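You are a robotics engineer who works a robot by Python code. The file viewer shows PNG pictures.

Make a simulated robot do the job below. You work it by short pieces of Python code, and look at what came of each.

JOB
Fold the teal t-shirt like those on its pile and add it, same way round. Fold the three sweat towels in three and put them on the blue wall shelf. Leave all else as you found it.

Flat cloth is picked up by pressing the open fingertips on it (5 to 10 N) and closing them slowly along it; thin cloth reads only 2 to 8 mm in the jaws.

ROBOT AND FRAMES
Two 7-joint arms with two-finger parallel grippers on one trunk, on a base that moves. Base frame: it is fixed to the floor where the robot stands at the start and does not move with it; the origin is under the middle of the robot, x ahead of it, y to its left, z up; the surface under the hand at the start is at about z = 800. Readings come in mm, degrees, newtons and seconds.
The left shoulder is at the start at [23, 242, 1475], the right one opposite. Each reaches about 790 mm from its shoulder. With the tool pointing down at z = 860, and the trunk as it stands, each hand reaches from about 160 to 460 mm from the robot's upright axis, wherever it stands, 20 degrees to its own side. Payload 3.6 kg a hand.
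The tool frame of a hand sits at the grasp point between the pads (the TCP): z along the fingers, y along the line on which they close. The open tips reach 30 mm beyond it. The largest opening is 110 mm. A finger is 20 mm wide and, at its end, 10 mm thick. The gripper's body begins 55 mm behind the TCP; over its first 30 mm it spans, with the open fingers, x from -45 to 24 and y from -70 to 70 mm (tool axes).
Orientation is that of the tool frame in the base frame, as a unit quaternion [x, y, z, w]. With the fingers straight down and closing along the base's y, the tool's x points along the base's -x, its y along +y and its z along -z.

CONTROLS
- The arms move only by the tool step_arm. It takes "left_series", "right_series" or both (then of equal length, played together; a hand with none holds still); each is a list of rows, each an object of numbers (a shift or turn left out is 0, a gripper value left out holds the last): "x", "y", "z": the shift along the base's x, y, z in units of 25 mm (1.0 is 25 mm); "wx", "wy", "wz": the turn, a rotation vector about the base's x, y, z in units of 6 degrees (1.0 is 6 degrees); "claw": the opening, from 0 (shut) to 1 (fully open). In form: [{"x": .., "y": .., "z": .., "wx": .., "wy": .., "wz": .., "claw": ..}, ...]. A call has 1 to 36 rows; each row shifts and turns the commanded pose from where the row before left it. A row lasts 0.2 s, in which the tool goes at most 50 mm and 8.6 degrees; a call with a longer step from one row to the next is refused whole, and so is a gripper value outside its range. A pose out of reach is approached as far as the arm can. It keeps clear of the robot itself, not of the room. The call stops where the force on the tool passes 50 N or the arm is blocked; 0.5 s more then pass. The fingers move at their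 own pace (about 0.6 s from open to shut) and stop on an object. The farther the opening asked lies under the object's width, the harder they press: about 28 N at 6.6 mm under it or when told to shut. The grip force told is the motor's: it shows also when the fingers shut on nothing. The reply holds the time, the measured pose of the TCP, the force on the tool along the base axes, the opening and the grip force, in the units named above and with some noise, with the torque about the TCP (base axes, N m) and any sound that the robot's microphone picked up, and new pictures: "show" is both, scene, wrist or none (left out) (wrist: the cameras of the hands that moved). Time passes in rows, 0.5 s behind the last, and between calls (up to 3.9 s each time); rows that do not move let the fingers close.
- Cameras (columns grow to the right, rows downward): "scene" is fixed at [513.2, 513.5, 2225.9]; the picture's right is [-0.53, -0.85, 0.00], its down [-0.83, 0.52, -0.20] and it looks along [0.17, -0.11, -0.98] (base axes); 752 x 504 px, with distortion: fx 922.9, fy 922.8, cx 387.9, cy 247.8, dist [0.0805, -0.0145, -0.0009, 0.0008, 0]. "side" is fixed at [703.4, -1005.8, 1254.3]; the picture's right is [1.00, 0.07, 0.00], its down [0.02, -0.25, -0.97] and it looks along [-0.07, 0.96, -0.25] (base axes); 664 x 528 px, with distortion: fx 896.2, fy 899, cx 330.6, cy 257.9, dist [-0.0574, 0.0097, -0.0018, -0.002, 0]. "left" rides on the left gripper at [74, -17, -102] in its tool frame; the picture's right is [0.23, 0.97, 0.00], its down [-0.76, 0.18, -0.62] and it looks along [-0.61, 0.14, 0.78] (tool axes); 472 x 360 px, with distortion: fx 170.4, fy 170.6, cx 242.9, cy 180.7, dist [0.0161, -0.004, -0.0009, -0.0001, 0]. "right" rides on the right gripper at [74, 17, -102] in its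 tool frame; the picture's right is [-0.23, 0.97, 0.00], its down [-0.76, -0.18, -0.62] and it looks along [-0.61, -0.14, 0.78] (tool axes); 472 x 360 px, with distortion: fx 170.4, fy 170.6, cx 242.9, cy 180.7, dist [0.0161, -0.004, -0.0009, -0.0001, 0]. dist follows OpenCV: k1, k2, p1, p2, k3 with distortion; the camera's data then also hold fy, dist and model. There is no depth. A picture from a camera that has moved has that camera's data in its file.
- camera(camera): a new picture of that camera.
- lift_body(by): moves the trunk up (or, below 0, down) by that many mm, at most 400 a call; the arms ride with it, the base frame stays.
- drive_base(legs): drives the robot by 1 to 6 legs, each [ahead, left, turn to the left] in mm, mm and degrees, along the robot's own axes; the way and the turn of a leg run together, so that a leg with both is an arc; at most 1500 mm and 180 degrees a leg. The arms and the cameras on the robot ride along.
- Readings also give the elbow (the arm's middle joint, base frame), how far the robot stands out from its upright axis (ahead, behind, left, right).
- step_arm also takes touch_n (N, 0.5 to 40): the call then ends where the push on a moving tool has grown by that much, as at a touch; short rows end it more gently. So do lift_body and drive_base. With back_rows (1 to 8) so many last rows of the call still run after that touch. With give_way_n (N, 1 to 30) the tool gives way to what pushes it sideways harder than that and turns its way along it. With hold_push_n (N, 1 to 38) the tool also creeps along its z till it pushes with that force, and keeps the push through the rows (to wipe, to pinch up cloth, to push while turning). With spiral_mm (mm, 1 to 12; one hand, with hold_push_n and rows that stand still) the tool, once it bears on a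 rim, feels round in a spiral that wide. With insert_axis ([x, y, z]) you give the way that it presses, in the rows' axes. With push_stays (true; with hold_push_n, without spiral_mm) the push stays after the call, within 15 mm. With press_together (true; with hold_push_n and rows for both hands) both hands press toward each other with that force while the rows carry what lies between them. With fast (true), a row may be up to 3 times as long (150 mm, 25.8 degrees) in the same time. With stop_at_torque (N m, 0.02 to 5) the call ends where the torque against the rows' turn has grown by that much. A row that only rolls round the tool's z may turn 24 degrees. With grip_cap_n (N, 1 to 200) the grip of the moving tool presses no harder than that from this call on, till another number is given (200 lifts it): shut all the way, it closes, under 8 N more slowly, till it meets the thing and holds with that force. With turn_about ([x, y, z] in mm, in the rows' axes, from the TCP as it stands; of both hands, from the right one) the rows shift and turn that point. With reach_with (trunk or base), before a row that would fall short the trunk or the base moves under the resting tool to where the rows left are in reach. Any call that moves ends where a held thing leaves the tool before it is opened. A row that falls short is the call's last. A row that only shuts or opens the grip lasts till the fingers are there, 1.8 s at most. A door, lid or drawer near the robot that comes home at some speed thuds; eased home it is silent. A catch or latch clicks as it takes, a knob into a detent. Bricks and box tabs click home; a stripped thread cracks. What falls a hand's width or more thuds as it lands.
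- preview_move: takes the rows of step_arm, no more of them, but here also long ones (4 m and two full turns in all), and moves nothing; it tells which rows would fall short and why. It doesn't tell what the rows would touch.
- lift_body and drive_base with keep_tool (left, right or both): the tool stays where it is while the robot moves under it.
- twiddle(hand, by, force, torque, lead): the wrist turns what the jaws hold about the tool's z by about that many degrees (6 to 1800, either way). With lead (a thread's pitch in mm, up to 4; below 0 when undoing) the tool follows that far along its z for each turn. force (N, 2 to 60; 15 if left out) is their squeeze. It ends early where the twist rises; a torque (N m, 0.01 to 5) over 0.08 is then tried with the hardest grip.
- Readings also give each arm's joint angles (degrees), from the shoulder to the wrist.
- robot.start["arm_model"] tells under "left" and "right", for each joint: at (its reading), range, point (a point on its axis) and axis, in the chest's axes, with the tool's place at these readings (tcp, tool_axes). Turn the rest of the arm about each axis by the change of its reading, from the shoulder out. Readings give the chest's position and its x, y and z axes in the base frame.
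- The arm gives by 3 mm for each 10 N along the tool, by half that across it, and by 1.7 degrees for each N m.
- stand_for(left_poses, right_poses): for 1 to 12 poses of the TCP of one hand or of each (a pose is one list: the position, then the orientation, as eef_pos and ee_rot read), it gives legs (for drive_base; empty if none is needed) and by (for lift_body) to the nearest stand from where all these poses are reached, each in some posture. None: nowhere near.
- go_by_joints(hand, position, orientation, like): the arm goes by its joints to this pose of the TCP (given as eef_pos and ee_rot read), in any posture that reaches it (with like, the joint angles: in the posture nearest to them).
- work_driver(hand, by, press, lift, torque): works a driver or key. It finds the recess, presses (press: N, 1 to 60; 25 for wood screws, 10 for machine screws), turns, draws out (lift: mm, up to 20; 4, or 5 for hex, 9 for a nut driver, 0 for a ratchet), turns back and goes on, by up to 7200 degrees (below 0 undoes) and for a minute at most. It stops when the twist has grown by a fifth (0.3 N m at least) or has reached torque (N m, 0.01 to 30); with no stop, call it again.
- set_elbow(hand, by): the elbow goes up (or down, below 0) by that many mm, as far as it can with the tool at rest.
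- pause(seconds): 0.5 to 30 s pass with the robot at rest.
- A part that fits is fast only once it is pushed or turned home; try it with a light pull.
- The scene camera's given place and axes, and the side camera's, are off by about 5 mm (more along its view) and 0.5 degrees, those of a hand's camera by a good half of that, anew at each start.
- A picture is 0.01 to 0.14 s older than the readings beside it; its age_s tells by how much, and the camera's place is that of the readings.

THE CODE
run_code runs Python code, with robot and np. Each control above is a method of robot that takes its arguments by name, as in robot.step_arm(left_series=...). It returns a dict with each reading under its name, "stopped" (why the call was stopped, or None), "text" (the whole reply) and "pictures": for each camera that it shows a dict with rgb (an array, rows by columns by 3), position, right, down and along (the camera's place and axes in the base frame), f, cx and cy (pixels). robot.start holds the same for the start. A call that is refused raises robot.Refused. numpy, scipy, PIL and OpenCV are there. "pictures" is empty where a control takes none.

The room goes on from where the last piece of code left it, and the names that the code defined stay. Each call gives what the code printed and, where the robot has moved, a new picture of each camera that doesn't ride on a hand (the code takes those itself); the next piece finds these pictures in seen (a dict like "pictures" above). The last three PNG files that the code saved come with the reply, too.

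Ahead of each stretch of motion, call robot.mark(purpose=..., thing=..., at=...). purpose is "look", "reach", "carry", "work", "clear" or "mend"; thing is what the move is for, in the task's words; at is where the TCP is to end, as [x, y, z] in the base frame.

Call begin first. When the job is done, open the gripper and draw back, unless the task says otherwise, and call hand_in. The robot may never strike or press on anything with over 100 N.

Request:
begin()

```text
The code runs in /workdir/runs/start0.
t: 0.0
left_eef_pos: [408.0, 244.8, 1041.7]
left_ee_rot: [0.002, 1.0, -0.001, 0.003]
left_wrist_force: [0.0, 0.0, 0.0]
left_ft_torque: [0.0, 0.0, 0.0]
left_grip_width: 109.9
left_gripper_force: 0.1
left_joint angles: [13.9, -5.6, 6.4, 93.6, 42.9, -134.4, 42.8]
left_elbow: [123.1, 214.1, 1178.9]
right_eef_pos: [382.7, -142.9, 1047.8]
right_ee_rot: [0.002, 1.0, 0.0, -0.005]
right_wrist_force: [0.0, 0.0, 0.0]
right_ft_torque: [0.0, 0.0, 0.0]
right_grip_width: 109.9
right_gripper_force: 0.2
right_joint angles: [71.6, 30.9, -109.6, 96.6, -132.2, 75.6, -127.7]
right_elbow: [286.0, -379.1, 1373.8]
trunk travel left (down, up): [-588.0, 175.0]
robot x, y, heading: [1.4, -1.9, -0.0]
stands out: [460.0, 270.0, 320.0, 450.0]
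chest position: [3.4, 0.0, 1474.8]
chest axes: [[1.0, 0.0, -0.0089], [0.0, 1.0, 0.0], [0.0089, 0.0, 1.0]]
at 0 s; pictures: scene, side
```

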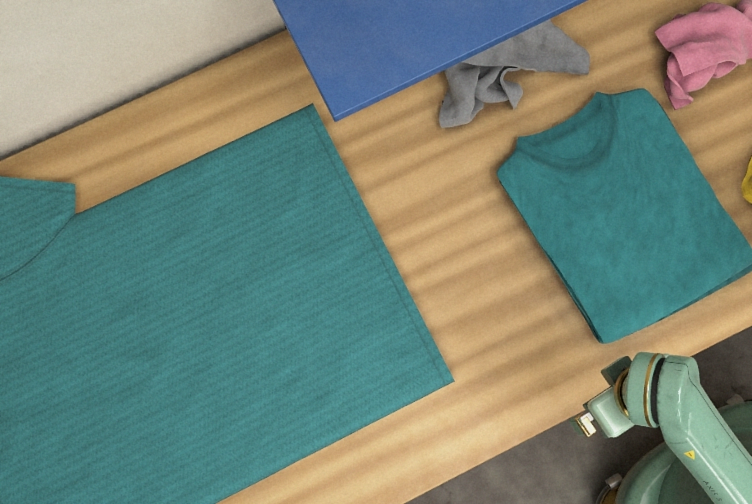

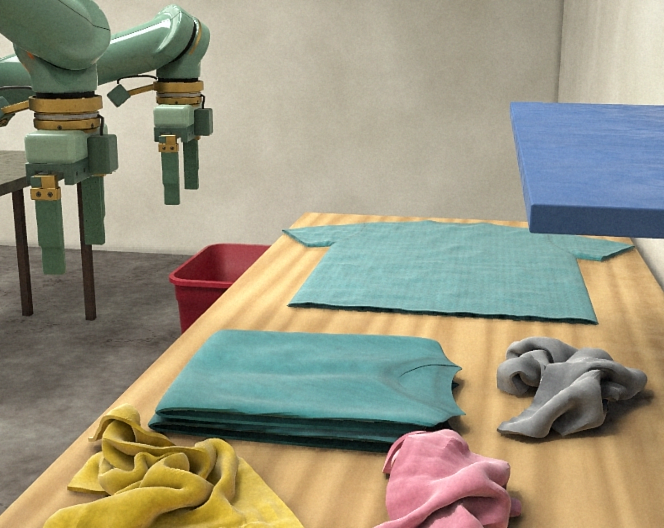

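```python
import numpy as np, cv2
from PIL import Image
print(robot.start.keys())
for k,v in robot.start.items():
    if k not in ('pictures','text'): print(k, v)
P={}
for c in ['scene','side','left','right']:
    r=robot.camera(camera=c)
    p=r['pictures'][c]
    P[c]=p
    print(c,{k:v for k,v in p.items() if k!='rgb'})
def save(name,rgb,s=1):
    im=Image.fromarray(np.asarray(rgb).astype(np.uint8))
    if s!=1: im=im.resize((int(im.width*s),int(im.height*s)),Image.BICUBIC)
    im.save(name)
save('scene.png',P['scene']['rgb'],2)
save('left.png',P['left']['rgb'],2.5)
save('right.png',P['right']['rgb'],2.5)
```

```text
dict_keys(['stopped', 'text', 't', 'left_eef_pos', 'left_ee_rot', 'left_wrist_force', 'left_ft_torque', 'left_grip_width', 'left_gripper_force', 'left_joint angles', 'left_elbow', 'right_eef_pos', 'right_ee_rot', 'right_wrist_force', 'right_ft_torque', 'right_grip_width', 'right_gripper_force', 'right_joint angles', 'right_elbow', 'trunk travel left (down, up)', 'robot x, y, heading', 'stands out', 'chest position', 'chest axes', 'pictures', 'arm_model'])
stopped None
t 0.0
left_eef_pos [408.0, 244.8, 1041.7]
left_ee_rot [0.002, 1.0, -0.001, 0.003]
left_wrist_force [0.0, 0.0, 0.0]
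left_ft_torque [0.0, 0.0, 0.0]
left_grip_width 109.9
left_gripper_force 0.1
left_joint angles [13.9, -5.6, 6.4, 93.6, 42.9, -134.4, 42.8]
left_elbow [123.1, 214.1, 1178.9]
right_eef_pos [382.7, -142.9, 1047.8]
right_ee_rot [0.002, 1.0, 0.0, -0.005]
right_wrist_force [0.0, 0.0, 0.0]
right_ft_torque [0.0, 0.0, 0.0]
right_grip_width 109.9
right_gripper_force 0.2
right_joint angles [71.6, 30.9, -109.6, 96.6, -132.2, 75.6, -127.7]
right_elbow [286.0, -379.1, 1373.8]
trunk travel left (down, up) [-588.0, 175.0]
robot x, y, heading [1.4, -1.9, -0.0]
stands out [460.0, 270.0, 320.0, 450.0]
chest position [3.4, 0.0, 1474.8]
chest axes [[1.0, 0.0, -0.0089], [0.0, 1.0, 0.0], [0.0089, 0.0, 1.0]]
arm_model {'left': {'at': [13.91, -5.63, 6.4, 93.56, 42.85, -134.36, 42.76], 'range': [[-66.0, 170.0], [-23.0, 147.0], [-147.0, 147.0], [2.0, 144.0], [-164.0, 164.0], [-164.0, 164.0], [-172.0, 172.0]], 'point': [[19.5, 173.7, 0.3], [19.5, 241.7, 0.2], [41.9, 232.6, -90.2], [122.4, 214.3, -294.4], [218.7, 222.4, -295.6], [404.9, 245.3, -239.1], [405.7, 245.2, -294.1]], 'axis': [[0.0, -1.0, 0.0], [0.9706, 0.0, 0.2408], [-0.2397, 0.0982, 0.9659], [0.0847, -0.989, 0.1216], [-0.9504, -0.1168, -0.2882], [-0.5978, -0.6326, 0.4924], [-0.015, 0.0018, 0.9999]], 'slides': [False, False, False, False, False, False, False], 'tcp': [407.7, 245.0, -429.1], 'tool_axes': [[-0.9999, 0.0039, -0.015], [0.0039, 1.0, -0.0018], [0.015, -0.0018, -0.9999]]}, 'right': {'at': [71.62, 30.95, -109.64, 96.63, -132.19, 75.63, -127.68], 'range': [[-66.0, 170.0], [-23.0, 147.0], [-147.0, 147.0], [2.0, 144.0], [-164.0, 164.0], [-164.0, 164.0], [-172.0, 172.0]], 'point': [[19.5, -173.6, 0.3], [19.5, -241.7, 0.3], [95.6, -289.8, -25.0], [283.7, -378.6, -97.8], [332.2, -311.3, -147.5], [382.6, -142.6, -233.1], [382.6, -142.6, -288.1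]], 'axis': [[0.0, -1.0, 0.0], [-0.315, 0.0, -0.9491], [0.8139, -0.5143, -0.2702], [0.4607, 0.2882, 0.8394], [0.2575, 0.8617, -0.4372], [-0.6841, 0.5313, -0.4997], [-0.0012, -0.0007, -1.0]], 'slides': [False, False, False, False, False, False, False], 'tcp': [382.4, -142.7, -423.1], 'tool_axes': [[-1.0, 0.0034, 0.0012], [0.0034, 1.0, -0.0007], [-0.0012, -0.0007, -1.0]]}}
scene {'position': array([ 513.2,  513.5, 2225.9]), 'right': array([-0.5337, -0.8457,  0.    ]), 'down': array([-0.8282,  0.5226, -0.2026]), 'along': array([ 0.1713, -0.1081, -0.9793]), 'f': 922.9, 'cx': 387.9, 'cy': 247.8, 'fy': 922.8, 'dist': array([ 0.0805, -0.0145, -0.0009,  0.0008,  0.    ]), 'model': 'radial', 'age_s': 0.029}
side {'position': array([  703.4, -1005.8,  1254.3]), 'right': array([0.9972, 0.0745, 0.    ]), 'down': array([ 0.0189, -0.2531, -0.9672]), 'along': array([-0.0721,  0.9646, -0.2539]), 'f': 896.2, 'cx': 330.6, 'cy': 257.9, 'fy': 899.0, 'dist': array([-0.0574,  0.0097, -0.0018, -0.002 ,  0.    ]), 'model': 'radial', 'age_s': 0.039}
left {'position': array([ 333.7,  228.9, 1143.1]), 'right': array([-0.2225,  0.9749, -0.0015]), 'down': array([0.7596, 0.1744, 0.6266]), 'along': array([ 0.6112,  0.1383, -0.7793]), 'f': 170.4, 'cx': 242.9, 'cy': 180.7, 'fy': 170.6, 'dist': array([ 0.0161, -0.004 , -0.0009, -0.0001,  0.    ]), 'model': 'radial', 'age_s': 0.044}
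right {'position': array([ 310.5, -125.3, 1150.8]), 'right': array([ 0.2311,  0.973 , -0.0021]), 'down': array([ 0.7681, -0.1811,  0.6141]), 'along': array([ 0.5971, -0.1436, -0.7892]), 'f': 170.4, 'cx': 242.9, 'cy': 180.7, 'fy': 170.6, 'dist': array([ 0.0161, -0.004 , -0.0009, -0.0001,  0.    ]), 'model': 'radial', 'age_s': 0.041}
at 0 s; pictures: scene.png, left.png, right.png
```

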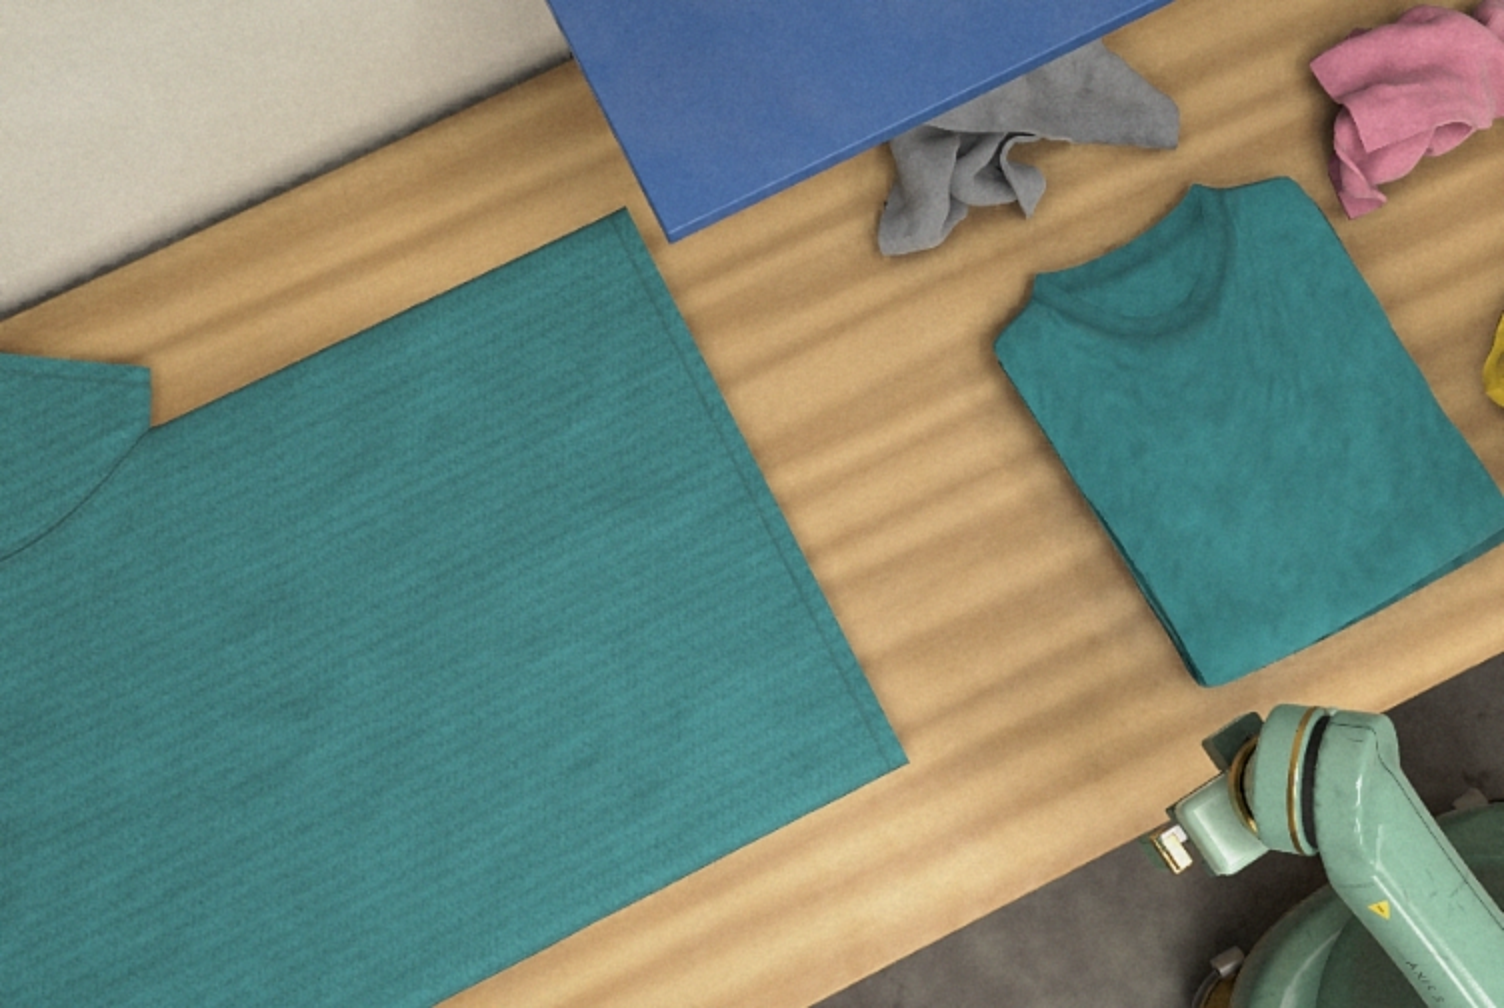

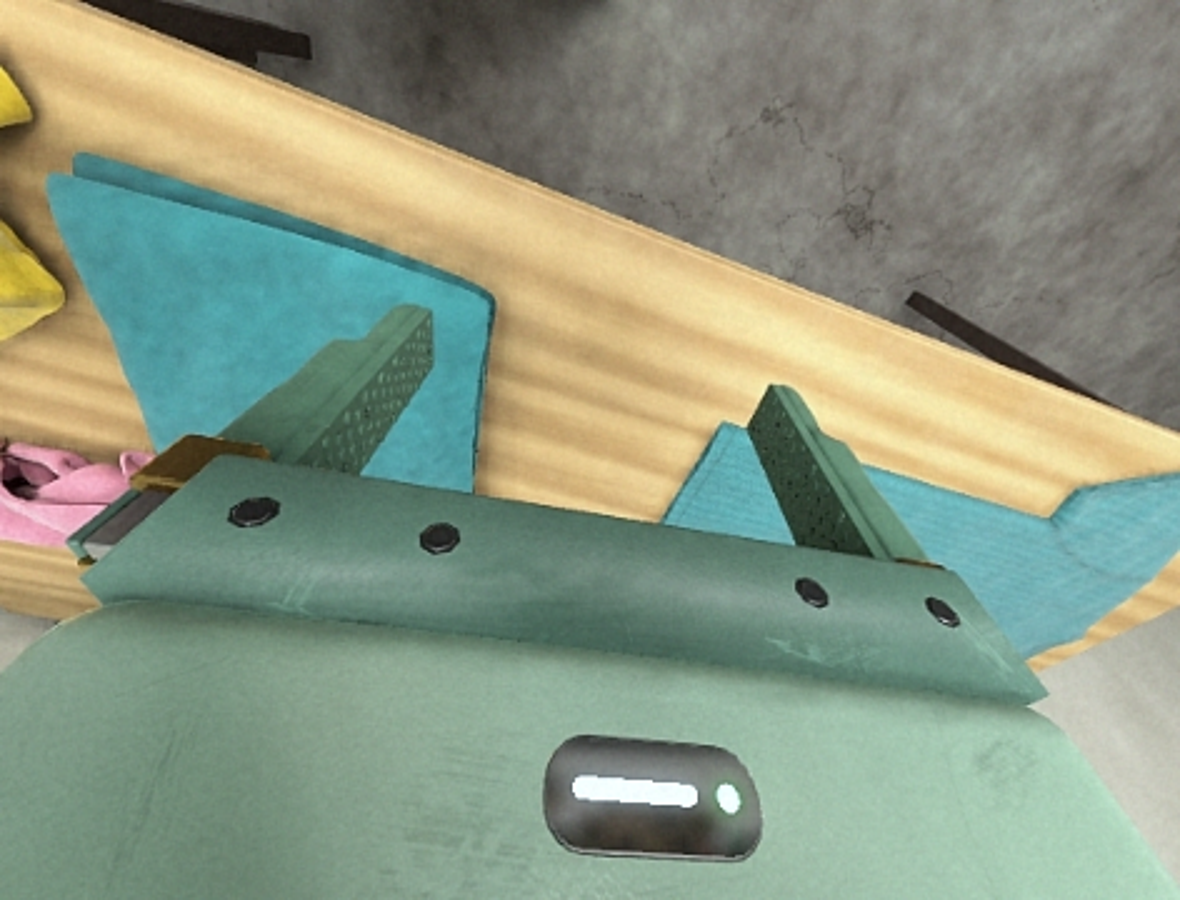

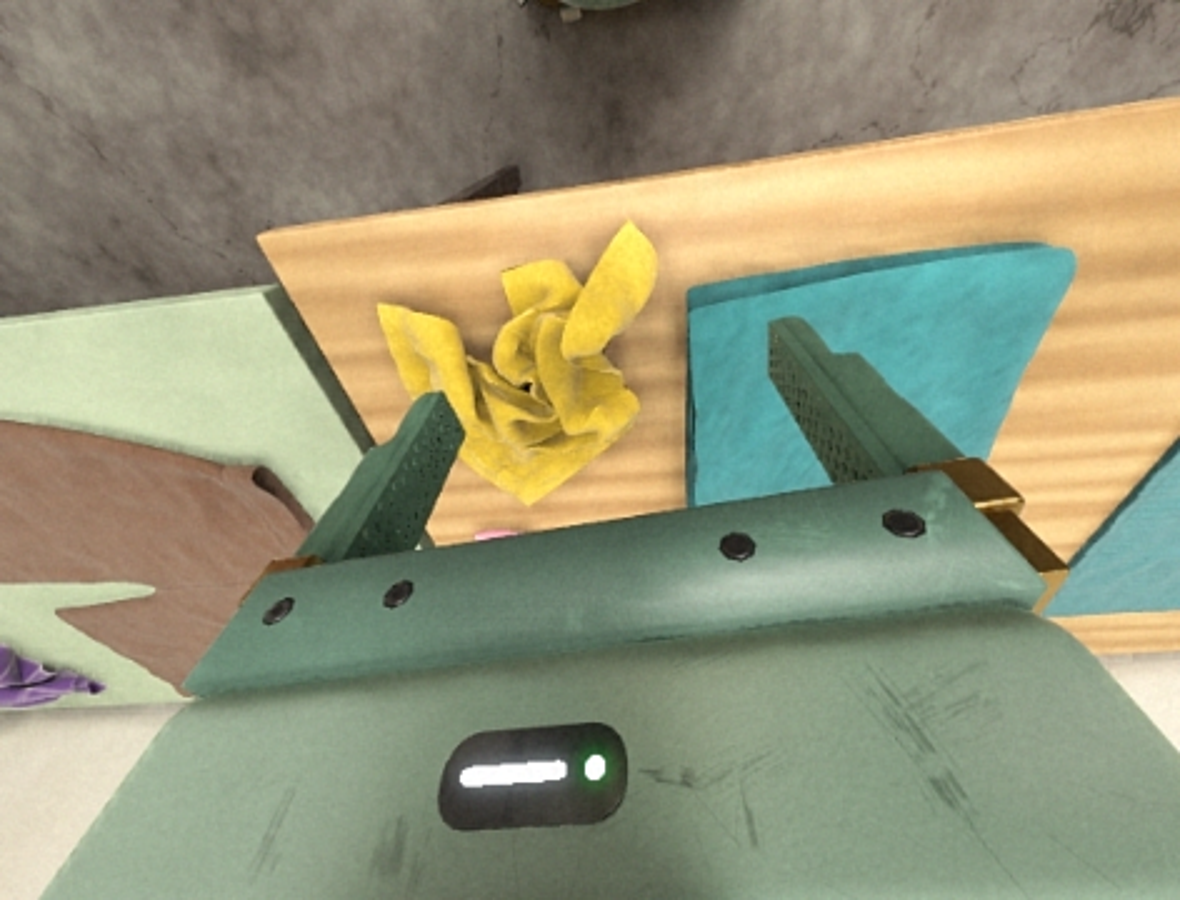

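```python
def Kd(p):
    return np.array([[p['f'],0,p['cx']],[0,p.get('fy',p['f']),p['cy']],[0,0,1.]]), np.array(p.get('dist',np.zeros(5)),float)
def Rm(p): return np.array([p['right'],p['down'],p['along']],float)
def proj(p,X):
    X=np.asarray(X,float); sh=X.shape[:-1]; X=X.reshape(-1,3)
    c=(X-np.array(p['position']))@Rm(p).T
    z=c[:,2]; x=c[:,0]/z; y=c[:,1]/z
    K,d=Kd(p); r2=x*x+y*y
    rad=1+d[0]*r2+d[1]*r2**2+d[4]*r2**3
    xd=x*rad+2*d[2]*x*y+d[3]*(r2+2*x*x); yd=y*rad+d[2]*(r2+2*y*y)+2*d[3]*x*y
    u=np.stack([K[0,0]*xd+K[0,2],K[1,1]*yd+K[1,2]],-1)
    u[(z<=1)|(r2>4.5)]=-1e4
    return u.reshape(sh+(2,))
def ray(p,uv):
    K,d=Kd(p)
    n=cv2.undistortPointsIter(np.array([[uv]],float),K,d,None,None,(3,50,1e-9))[0,0]
    v=Rm(p).T@np.array([n[0],n[1],1.]); return np.array(p['position'],float), v/np.linalg.norm(v)
def onz(p,uv,z=800):
    o,v=ray(p,uv); return o+v*(z-o[2])/v[2]
def tri(*obs):
    A=np.zeros((3,3));b=np.zeros(3);rs=[]
    for p,uv in obs:
        o,v=ray(p,uv);M=np.eye(3)-np.outer(v,v);A+=M;b+=M@o;rs.append((o,M))
    X=np.linalg.solve(A,b); return X.round(1),[round(float(np.linalg.norm(M@(X-o))),1) for o,M in rs]
def ortho(p,x0,x1,y0,y1,z=800,s=1.0,grid=100,name=None):
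    # picture: up = +x, left = +y
    W=int((y1-y0)*s);H=int((x1-x0)*s)
    ys=y1-(np.arange(W)+.5)/s; xs=x1-(np.arange(H)+.5)/s
    Y,X=np.meshgrid(ys,xs)
    u=proj(p,np.stack([X,Y,np.full_like(X,z)],-1)).astype(np.float32)
    im=cv2.remap(np.ascontiguousarray(p['rgb']).astype(np.uint8),u[...,0],u[...,1],cv2.INTER_CUBIC)
    if grid:
        ov=im.copy()
        for gx in range(int(np.ceil(x0/grid))*grid,int(x1)+1,grid):
            r=int((x1-gx)*s); cv2.line(ov,(0,r),(W,r),(255,255,255),1)
        for gy in range(int(np.ceil(y0/grid))*grid,int(y1)+1,grid):
            c=int((y1-gy)*s); cv2.line(ov,(c,0),(c,H),(255,255,255),1)
        im=cv2.addWeighted(ov,.3,im,.7,0)
        for gx in range(int(np.ceil(x0/grid))*grid,int(x1)+1,grid):
            r=int((x1-gx)*s); cv2.putText(im,str(gx),(2,r-2),0,.45,(255,0,0),1,cv2.LINE_AA)
        for gy in range(int(np.ceil(y0/grid))*grid,int(y1)+1,grid):
            c=int((y1-gy)*s); cv2.putText(im,str(gy),(c+2,12),0,.45,(255,0,0),1,cv2.LINE_AA)
    if name: save(name,im)
    return im
ortho(P['scene'],200,1300,-400,1400,s=0.85,name='o1.png')
ortho(P['side'],200,1300,-400,1500,s=0.8,name='o2.png')
save('side.png',P['side']['rgb'],2)
```

```text
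at 0 s; pictures: o1.png, o2.png, side.png
```

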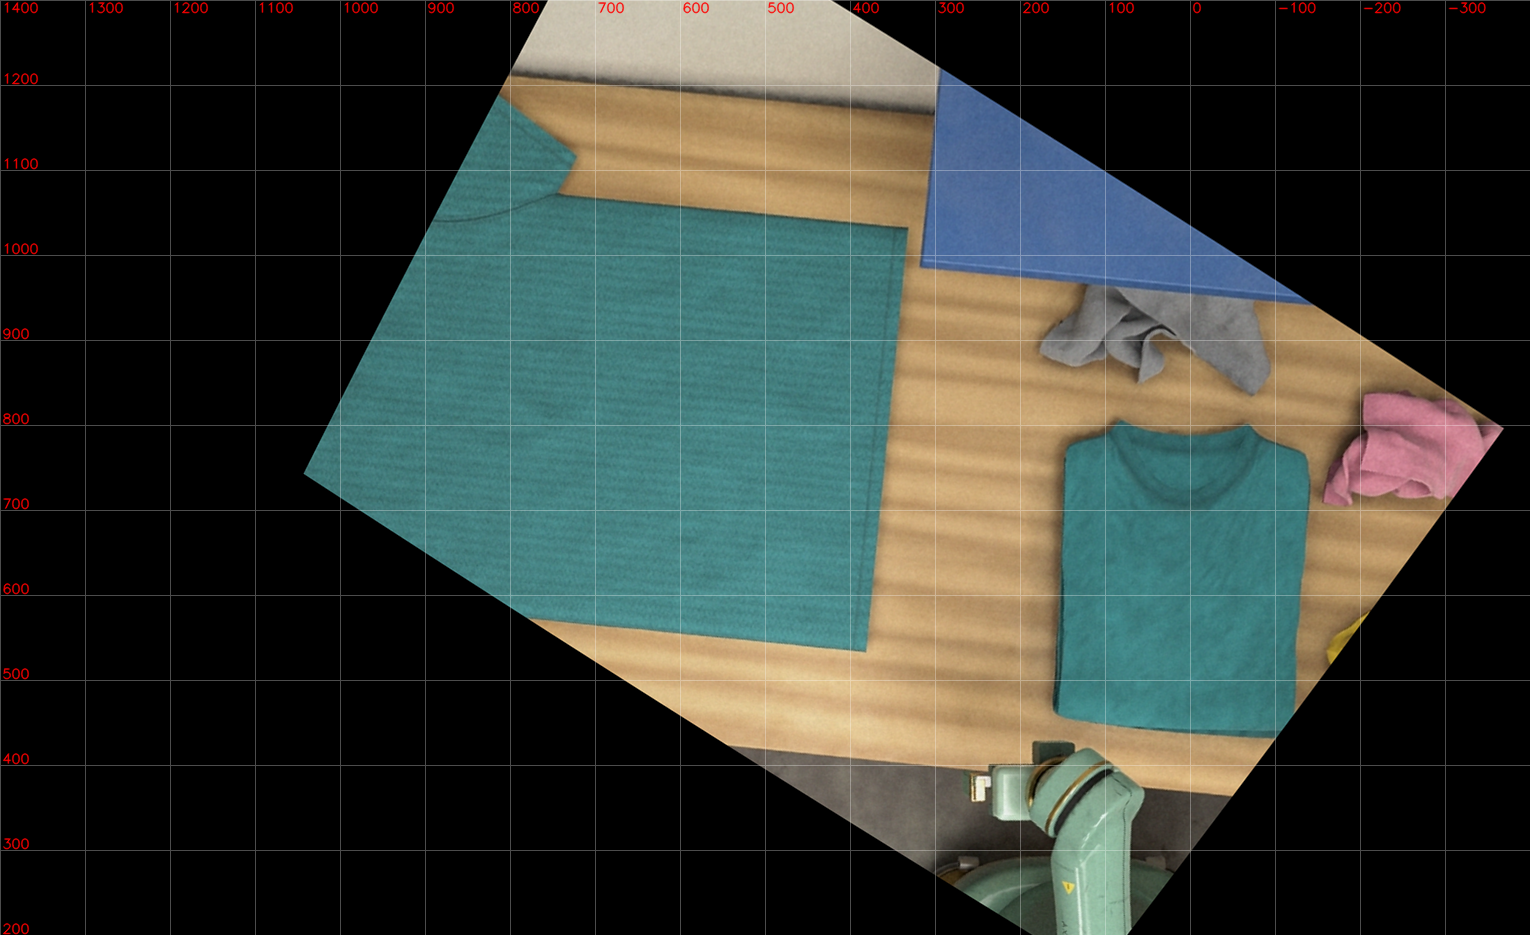

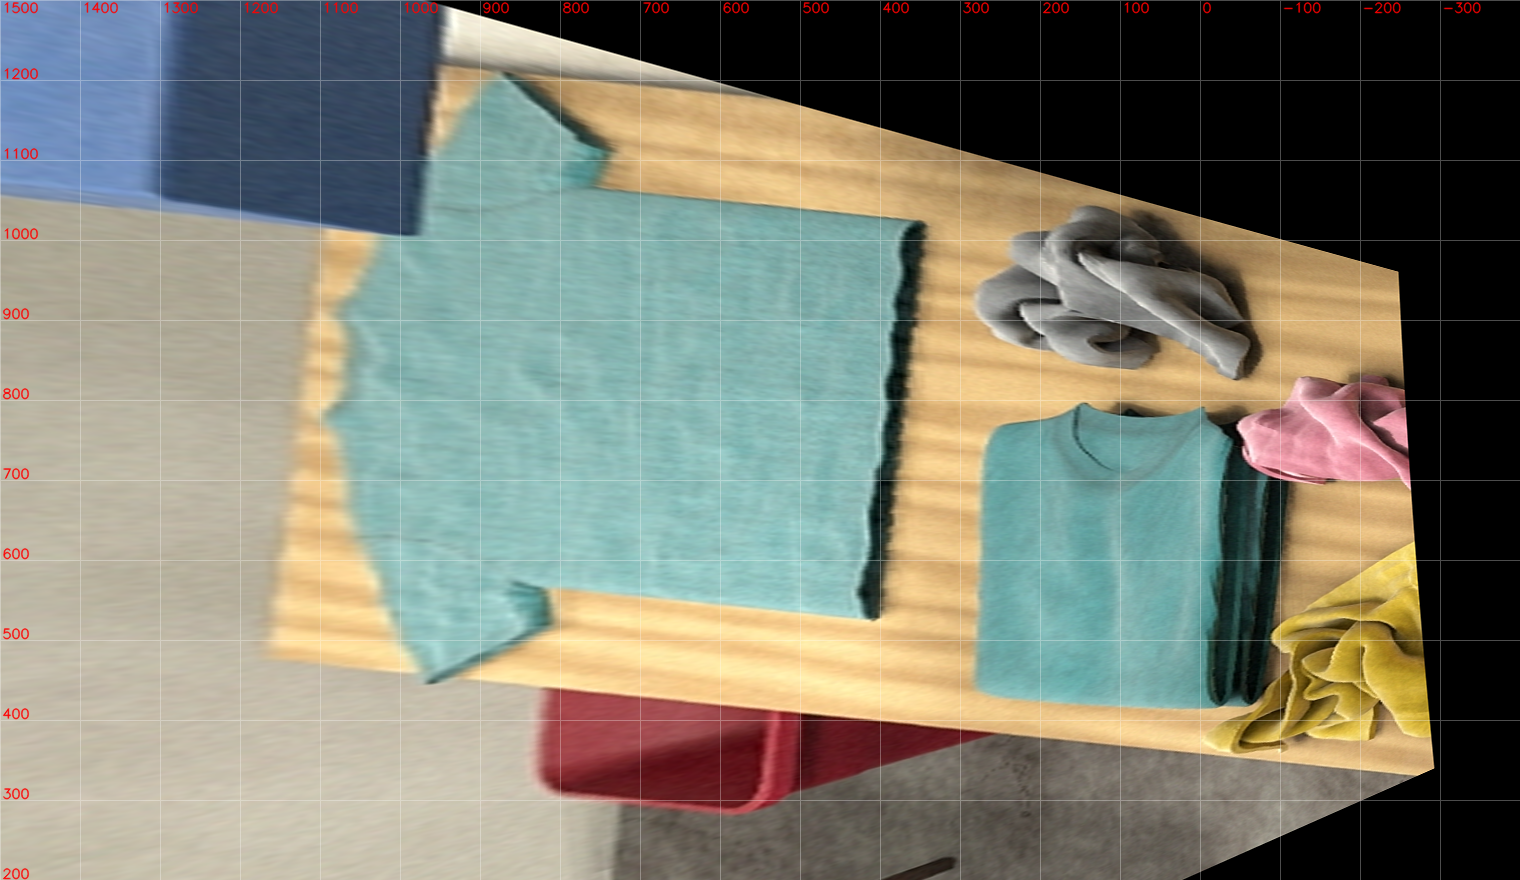

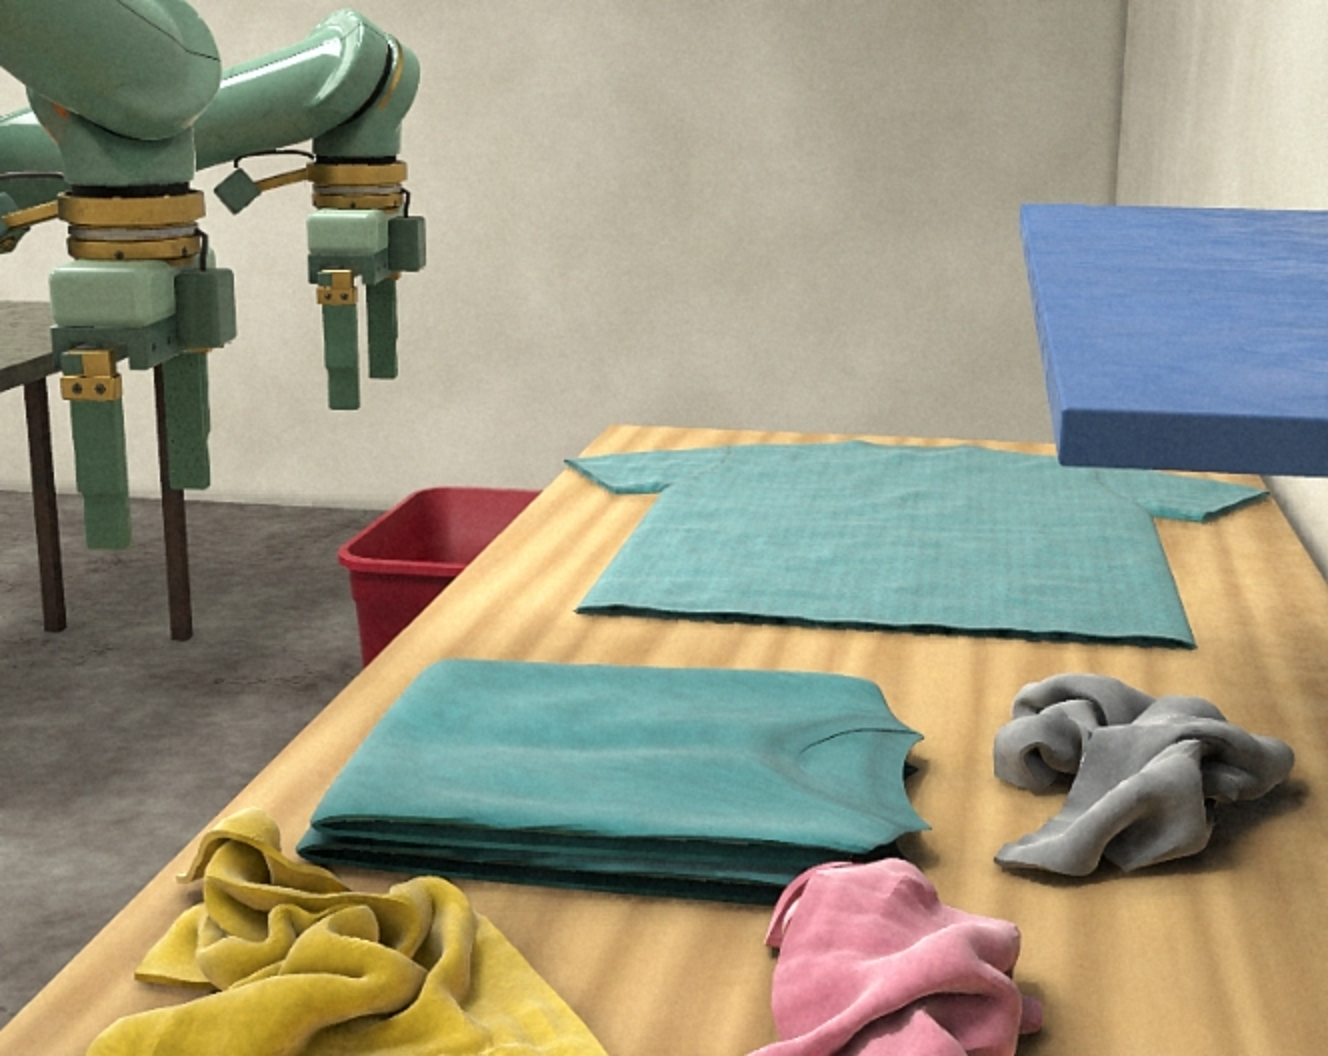

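```python
S,D=P['scene'],P['side']
print('hem far',tri((S,(313,104)),(D,(597,323))))
print('hem near',tri((S,(454,381.5)),(D,(288,305))))
print('far sleeve low',tri((S,(75,184)),(D,(601,260))))
print('shelf corner',tri((S,(335,117)),(D,(510,102.5))))
print('collar L',tri((S,(516,137)),(D,(461,368))))
print('collar R',tri((S,(597,92)),(D,(465,414))))
print('grey corner',tri((S,(588,73)),(D,(498,432))))
ortho(P['left'],0,1300,-400,1500,s=0.8,name='o1.png')
ortho(P['right'],0,1300,-1300,600,s=0.8,name='o2.png')
for x in [600,800,900,1000,1100]:
    r=robot.stand_for(left_poses=[[x,250,830,0,1,0,0]],right_poses=[[x,-250,830,0,1,0,0]])
    print(x,r)
im=Image.fromarray(D['rgb']).crop((130,310,490,470)).resize((1440,640),Image.BICUBIC); im.save('c.png')
```

```text
hem far (array([1022.6,  333.2,  806.8]), [4.2, 4.2])
hem near (array([530.9, 382.7, 808.1]), [1.1, 1.1])
far sleeve low (array([1109.6,  720.1,  806.7]), [2.3, 2.3])
shelf corner (array([ 873.9,  361.4, 1140.3]), [3.4, 3.4])
collar L (array([796.7,  91.1, 822.4]), [5.3, 5.3])
collar R (array([790.5, -58. , 825.2]), [4.3, 4.3])
grey corner (array([827.7, -70.2, 809.9]), [4.6, 4.6])
600 {'stopped': None, 'text': 'legs: [[75.0, 0.0, 0.0]]\nby: -300.0', 'legs': [[75.0, 0.0, 0.0]], 'by': -300.0, 'pictures': {}}
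800 {'stopped': None, 'text': 'legs: [[300.0, 75.0, 0.0]]\nby: -300.0', 'legs': [[300.0, 75.0, 0.0]], 'by': -300.0, 'pictures': {}}
900 {'stopped': None, 'text': 'legs: [[300.0, 75.0, 0.0]]\nby: -300.0', 'legs': [[300.0, 75.0, 0.0]], 'by': -300.0, 'pictures': {}}
1000 {'stopped': None, 'text': 'legs: None\nby: None', 'legs': None, 'by': None, 'pictures': {}}
1100 {'stopped': None, 'text': 'legs: None\nby: None', 'legs': None, 'by': None, 'pictures': {}}
at 0 s; pictures: scene, side, o1.png, o2.png, c.png
```

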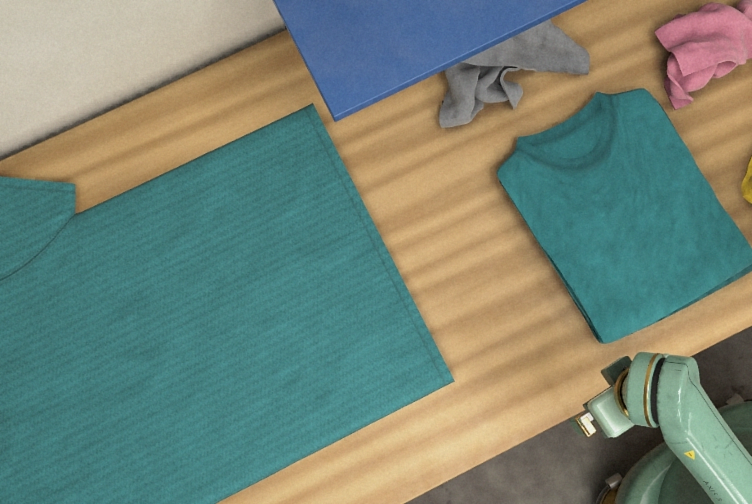

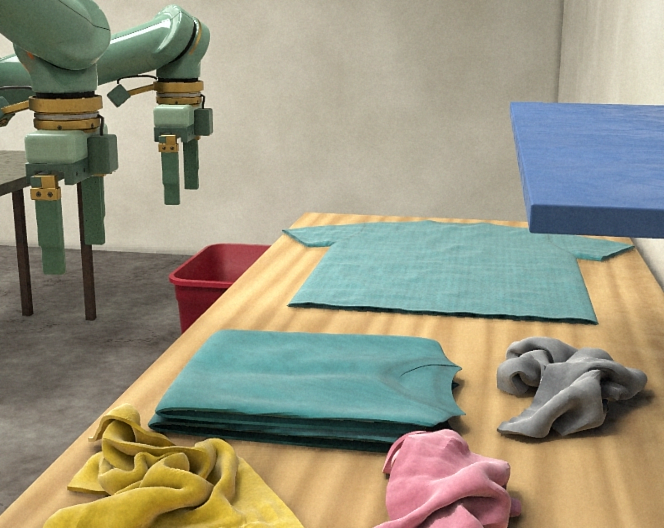

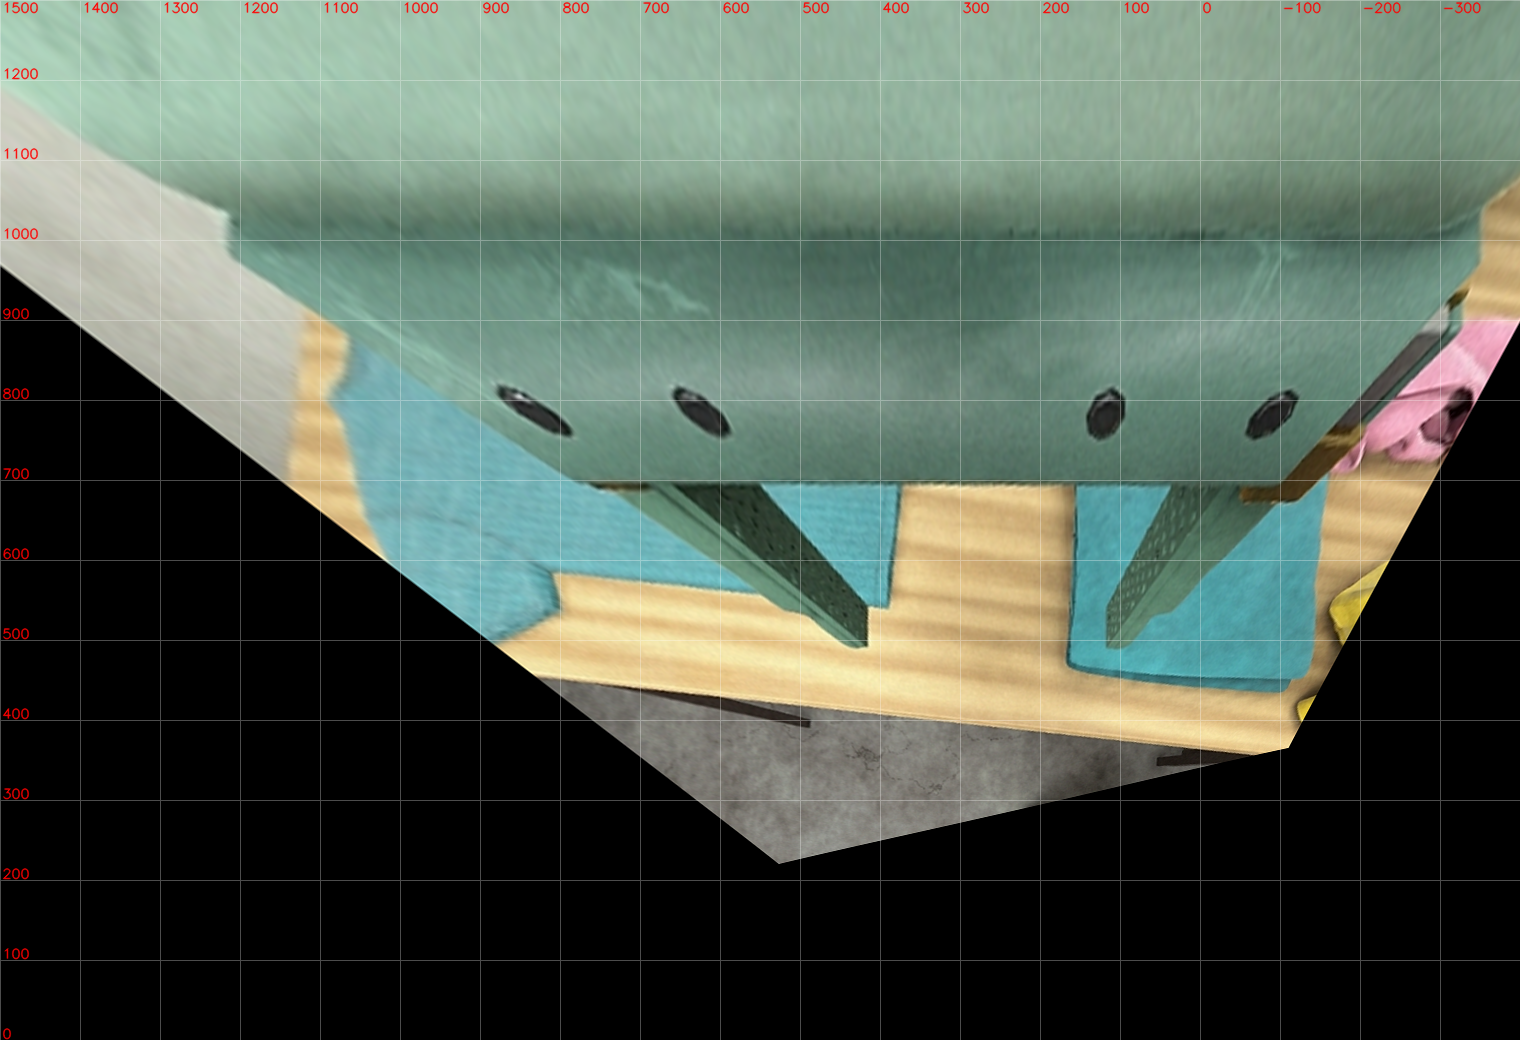

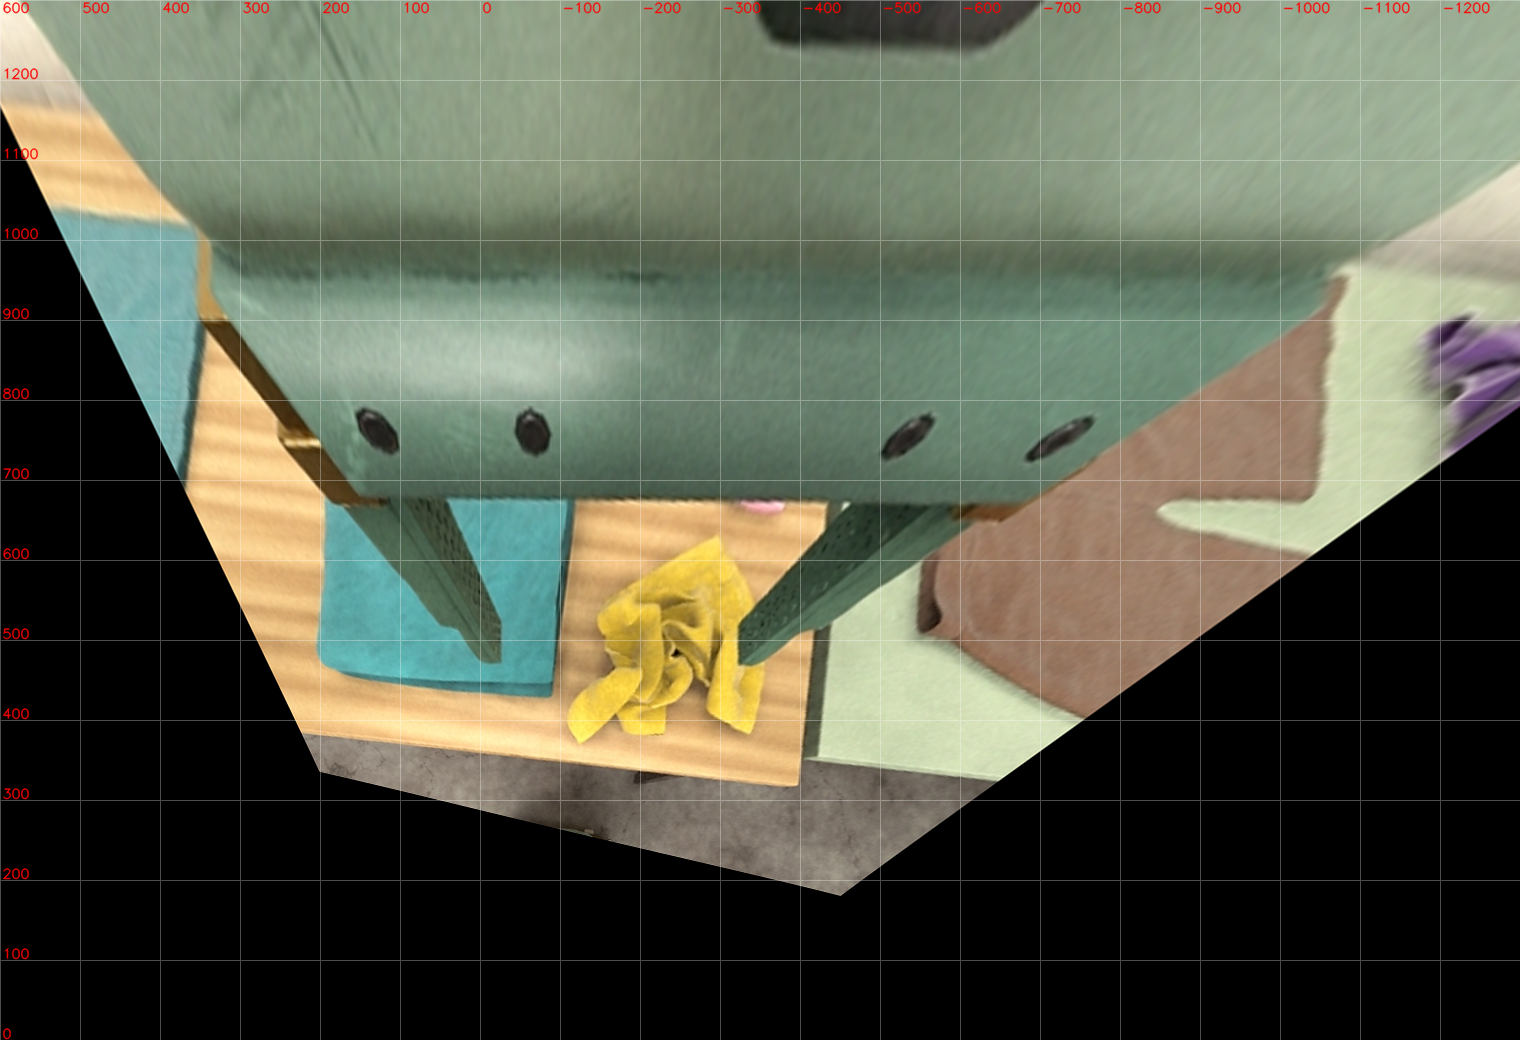

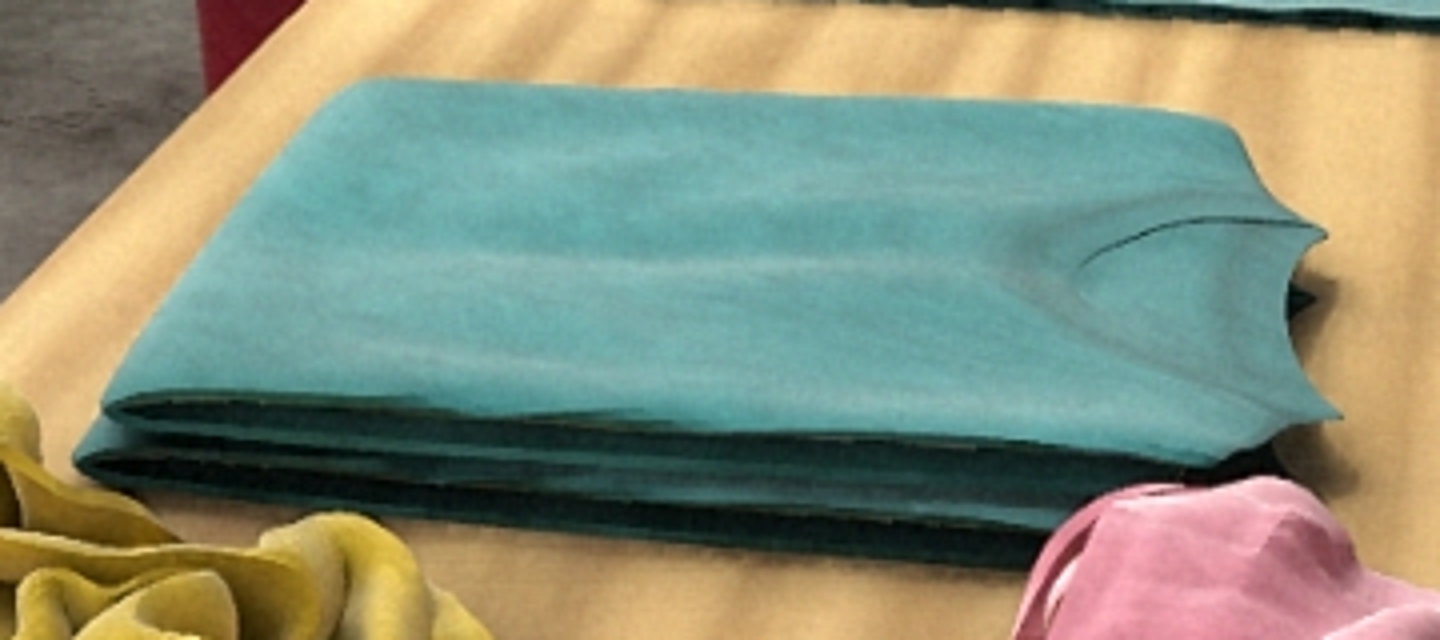

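```python
from scipy.spatial.transform import Rotation as Rot
l0=np.array(robot.start['left_eef_pos'])
for tilt in [0,30,50]:
  for x in [550,600,650,700,750,800,850,900]:
    d=(np.array([x,245,830])-l0)/25
    r=robot.preview_move(left_series=[dict(x=d[0],y=d[1],z=d[2],wy=-tilt/6)])
    print(tilt,x,r['text'].replace('\n',' | ')[:420])
print(robot.stand_for.__doc__)
```

```text
0 550 left hand would fall short: row 1 (row 1: the arm is stretched; short by 96.0 mm and 0.0 degrees; the last pose is in reach with the trunk moved by -200.0 mm; with reach_with the robot looks for a place from which the rows are in reach)
0 600 left hand would fall short: row 1 (row 1: the arm is stretched; short by 132.0 mm and 0.0 degrees; the last pose is in reach with the trunk moved by -300.0 mm; with reach_with the robot looks for a place from which the rows are in reach)
0 650 left hand would fall short: row 1 (row 1: the arm is stretched; short by 171.0 mm and 0.0 degrees; the last pose is in reach with the trunk moved by -400.0 mm; with reach_with the robot looks for a place from which the rows are in reach)
0 700 left hand would fall short: row 1 (row 1: the arm is stretched; short by 212.0 mm and 0.0 degrees; the last pose is in reach with the trunk moved by -500.0 mm; with reach_with the robot looks for a place from which the rows are in reach)
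0 750 left hand would fall short: row 1 (row 1: the arm is stretched; short by 253.0 mm and 0.0 degrees; the last pose is in reach with the trunk moved by -500.0 mm; with reach_with the robot looks for a place from which the rows are in reach)
0 800 left hand would fall short: row 1 (row 1: the arm is stretched; short by 296.0 mm and 0.0 degrees; no clear posture reaches the last pose from here; it does with the base 200.0 mm ahead and 0.0 to the left and the trunk moved by -300.0; with reach_with the robot looks for a place from which the rows are in reach)
0 850 left hand would fall short: row 1 (row 1: the arm is stretched; short by 340.0 mm and 0.0 degrees; no clear posture reaches the last pose from here; it does with the base 300.0 mm ahead and 0.0 to the left and the trunk moved by -300.0; with reach_with the robot looks for a place from which the rows are in reach)
0 900 left hand would fall short: row 1 (row 1: the arm is stretched; short by 385.0 mm and 0.0 degrees; no clear posture reaches the last pose from here; it does with the base 300.0 mm ahead and 0.0 to the left and the trunk moved by -300.0; with reach_with the robot looks for a place from which the rows are in reach)
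30 550 left hand would fall short: row 1 (row 1: the arm is stretched; short by 48.0 mm and 6.0 degrees; the last pose is in reach with the trunk moved by -150.0 mm; with reach_with the robot looks for a place from which the rows are in reach)
30 600 left hand would fall short: row 1 (row 1: the arm is stretched; short by 87.0 mm and 9.0 degrees; the last pose is in reach with the trunk moved by -200.0 mm; with reach_with the robot looks for a place from which the rows are in reach)
30 650 left hand would fall short: row 1 (row 1: the arm is stretched; short by 130.0 mm and 12.0 degrees; the last pose is in reach with the trunk moved by -250.0 mm; with reach_with the robot looks for a place from which the rows are in reach)
30 700 left hand would fall short: row 1 (row 1: the arm is stretched; short by 174.0 mm and 14.0 degrees; the last pose is in reach with the trunk moved by -300.0 mm; with reach_with the robot looks for a place from which the rows are in reach)
30 750 left hand would fall short: row 1 (row 1: the arm is stretched; short by 219.0 mm and 16.0 degrees; the last pose is in reach with the trunk moved by -400.0 mm; with reach_with the robot looks for a place from which the rows are in reach)
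30 800 left hand would fall short: row 1 (row 1: the arm is stretched; short by 265.0 mm and 18.0 degrees; the last pose is in reach with the trunk moved by -500.0 mm; with reach_with the robot looks for a place from which the rows are in reach)
30 850 left hand would fall short: row 1 (row 1: the arm is stretched; short by 311.0 mm and 19.0 degrees; the last pose is in reach with the trunk moved by -500.0 mm; with reach_with the robot looks for a place from which the rows are in reach)
30 900 left hand would fall short: row 1 (row 1: the arm is stretched; short by 358.0 mm and 20.0 degrees; no clear posture reaches the last pose from here; it does with the base 200.0 mm ahead and 0.0 to the left and the trunk moved by -300.0; with reach_with the robot looks for a place from which the rows are in reach)
50 550 left hand would fall short: row 1 (row 1: the arm is stretched; short by 40.0 mm and 8.0 degrees; the last pose is in reach with the trunk moved by -150.0 mm; with reach_with the robot looks for a place from which the rows are in reach)
50 600 left hand would fall short: row 1 (row 1: the arm is stretched; short by 72.0 mm and 12.0 degrees; the last pose is in reach with the trunk moved by -150.0 mm; with reach_with the robot looks for a place from which the rows are in reach)
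50 650 left hand would fall short: row 1 (row 1: the arm is stretched; short by 111.0 mm and 17.0 degrees; the last pose is in reach with the trunk moved by -200.0 mm; with reach_with the robot looks for a place from which the rows are in reach)
50 700 left hand would fall short: row 1 (row 1: the arm is stretched; short by 153.0 mm and 21.0 degrees; the last pose is in reach with the trunk moved by -300.0 mm; with reach_with the robot looks for a place from which the rows are in reach)
50 750 left hand would fall short: row 1 (row 1: the arm is stretched; short by 197.0 mm and 24.0 degrees; the last pose is in reach with the trunk moved by -350.0 mm; with reach_with the robot looks for a place from which the rows are in reach)
50 800 left hand would fall short: row 1 (row 1: the arm is stretched; short by 243.0 mm and 27.0 degrees; the last pose is in reach with the trunk moved by -400.0 mm; with reach_with the robot looks for a place from which the rows are in reach)
50 850 left hand would fall short: row 1 (row 1: the arm is stretched; short by 291.0 mm and 30.0 degrees; the last pose is in reach with the trunk moved by -500.0 mm; with reach_with the robot looks for a place from which the rows are in reach)
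50 900 left hand would fall short: row 1 (row 1: the arm is stretched; short by 339.0 mm and 31.0 degrees; the last pose is in reach with the trunk moved by -500.0 mm; with reach_with the robot looks for a place from which the rows are in reach)
None
at 0 s; pictures: scene, side
```

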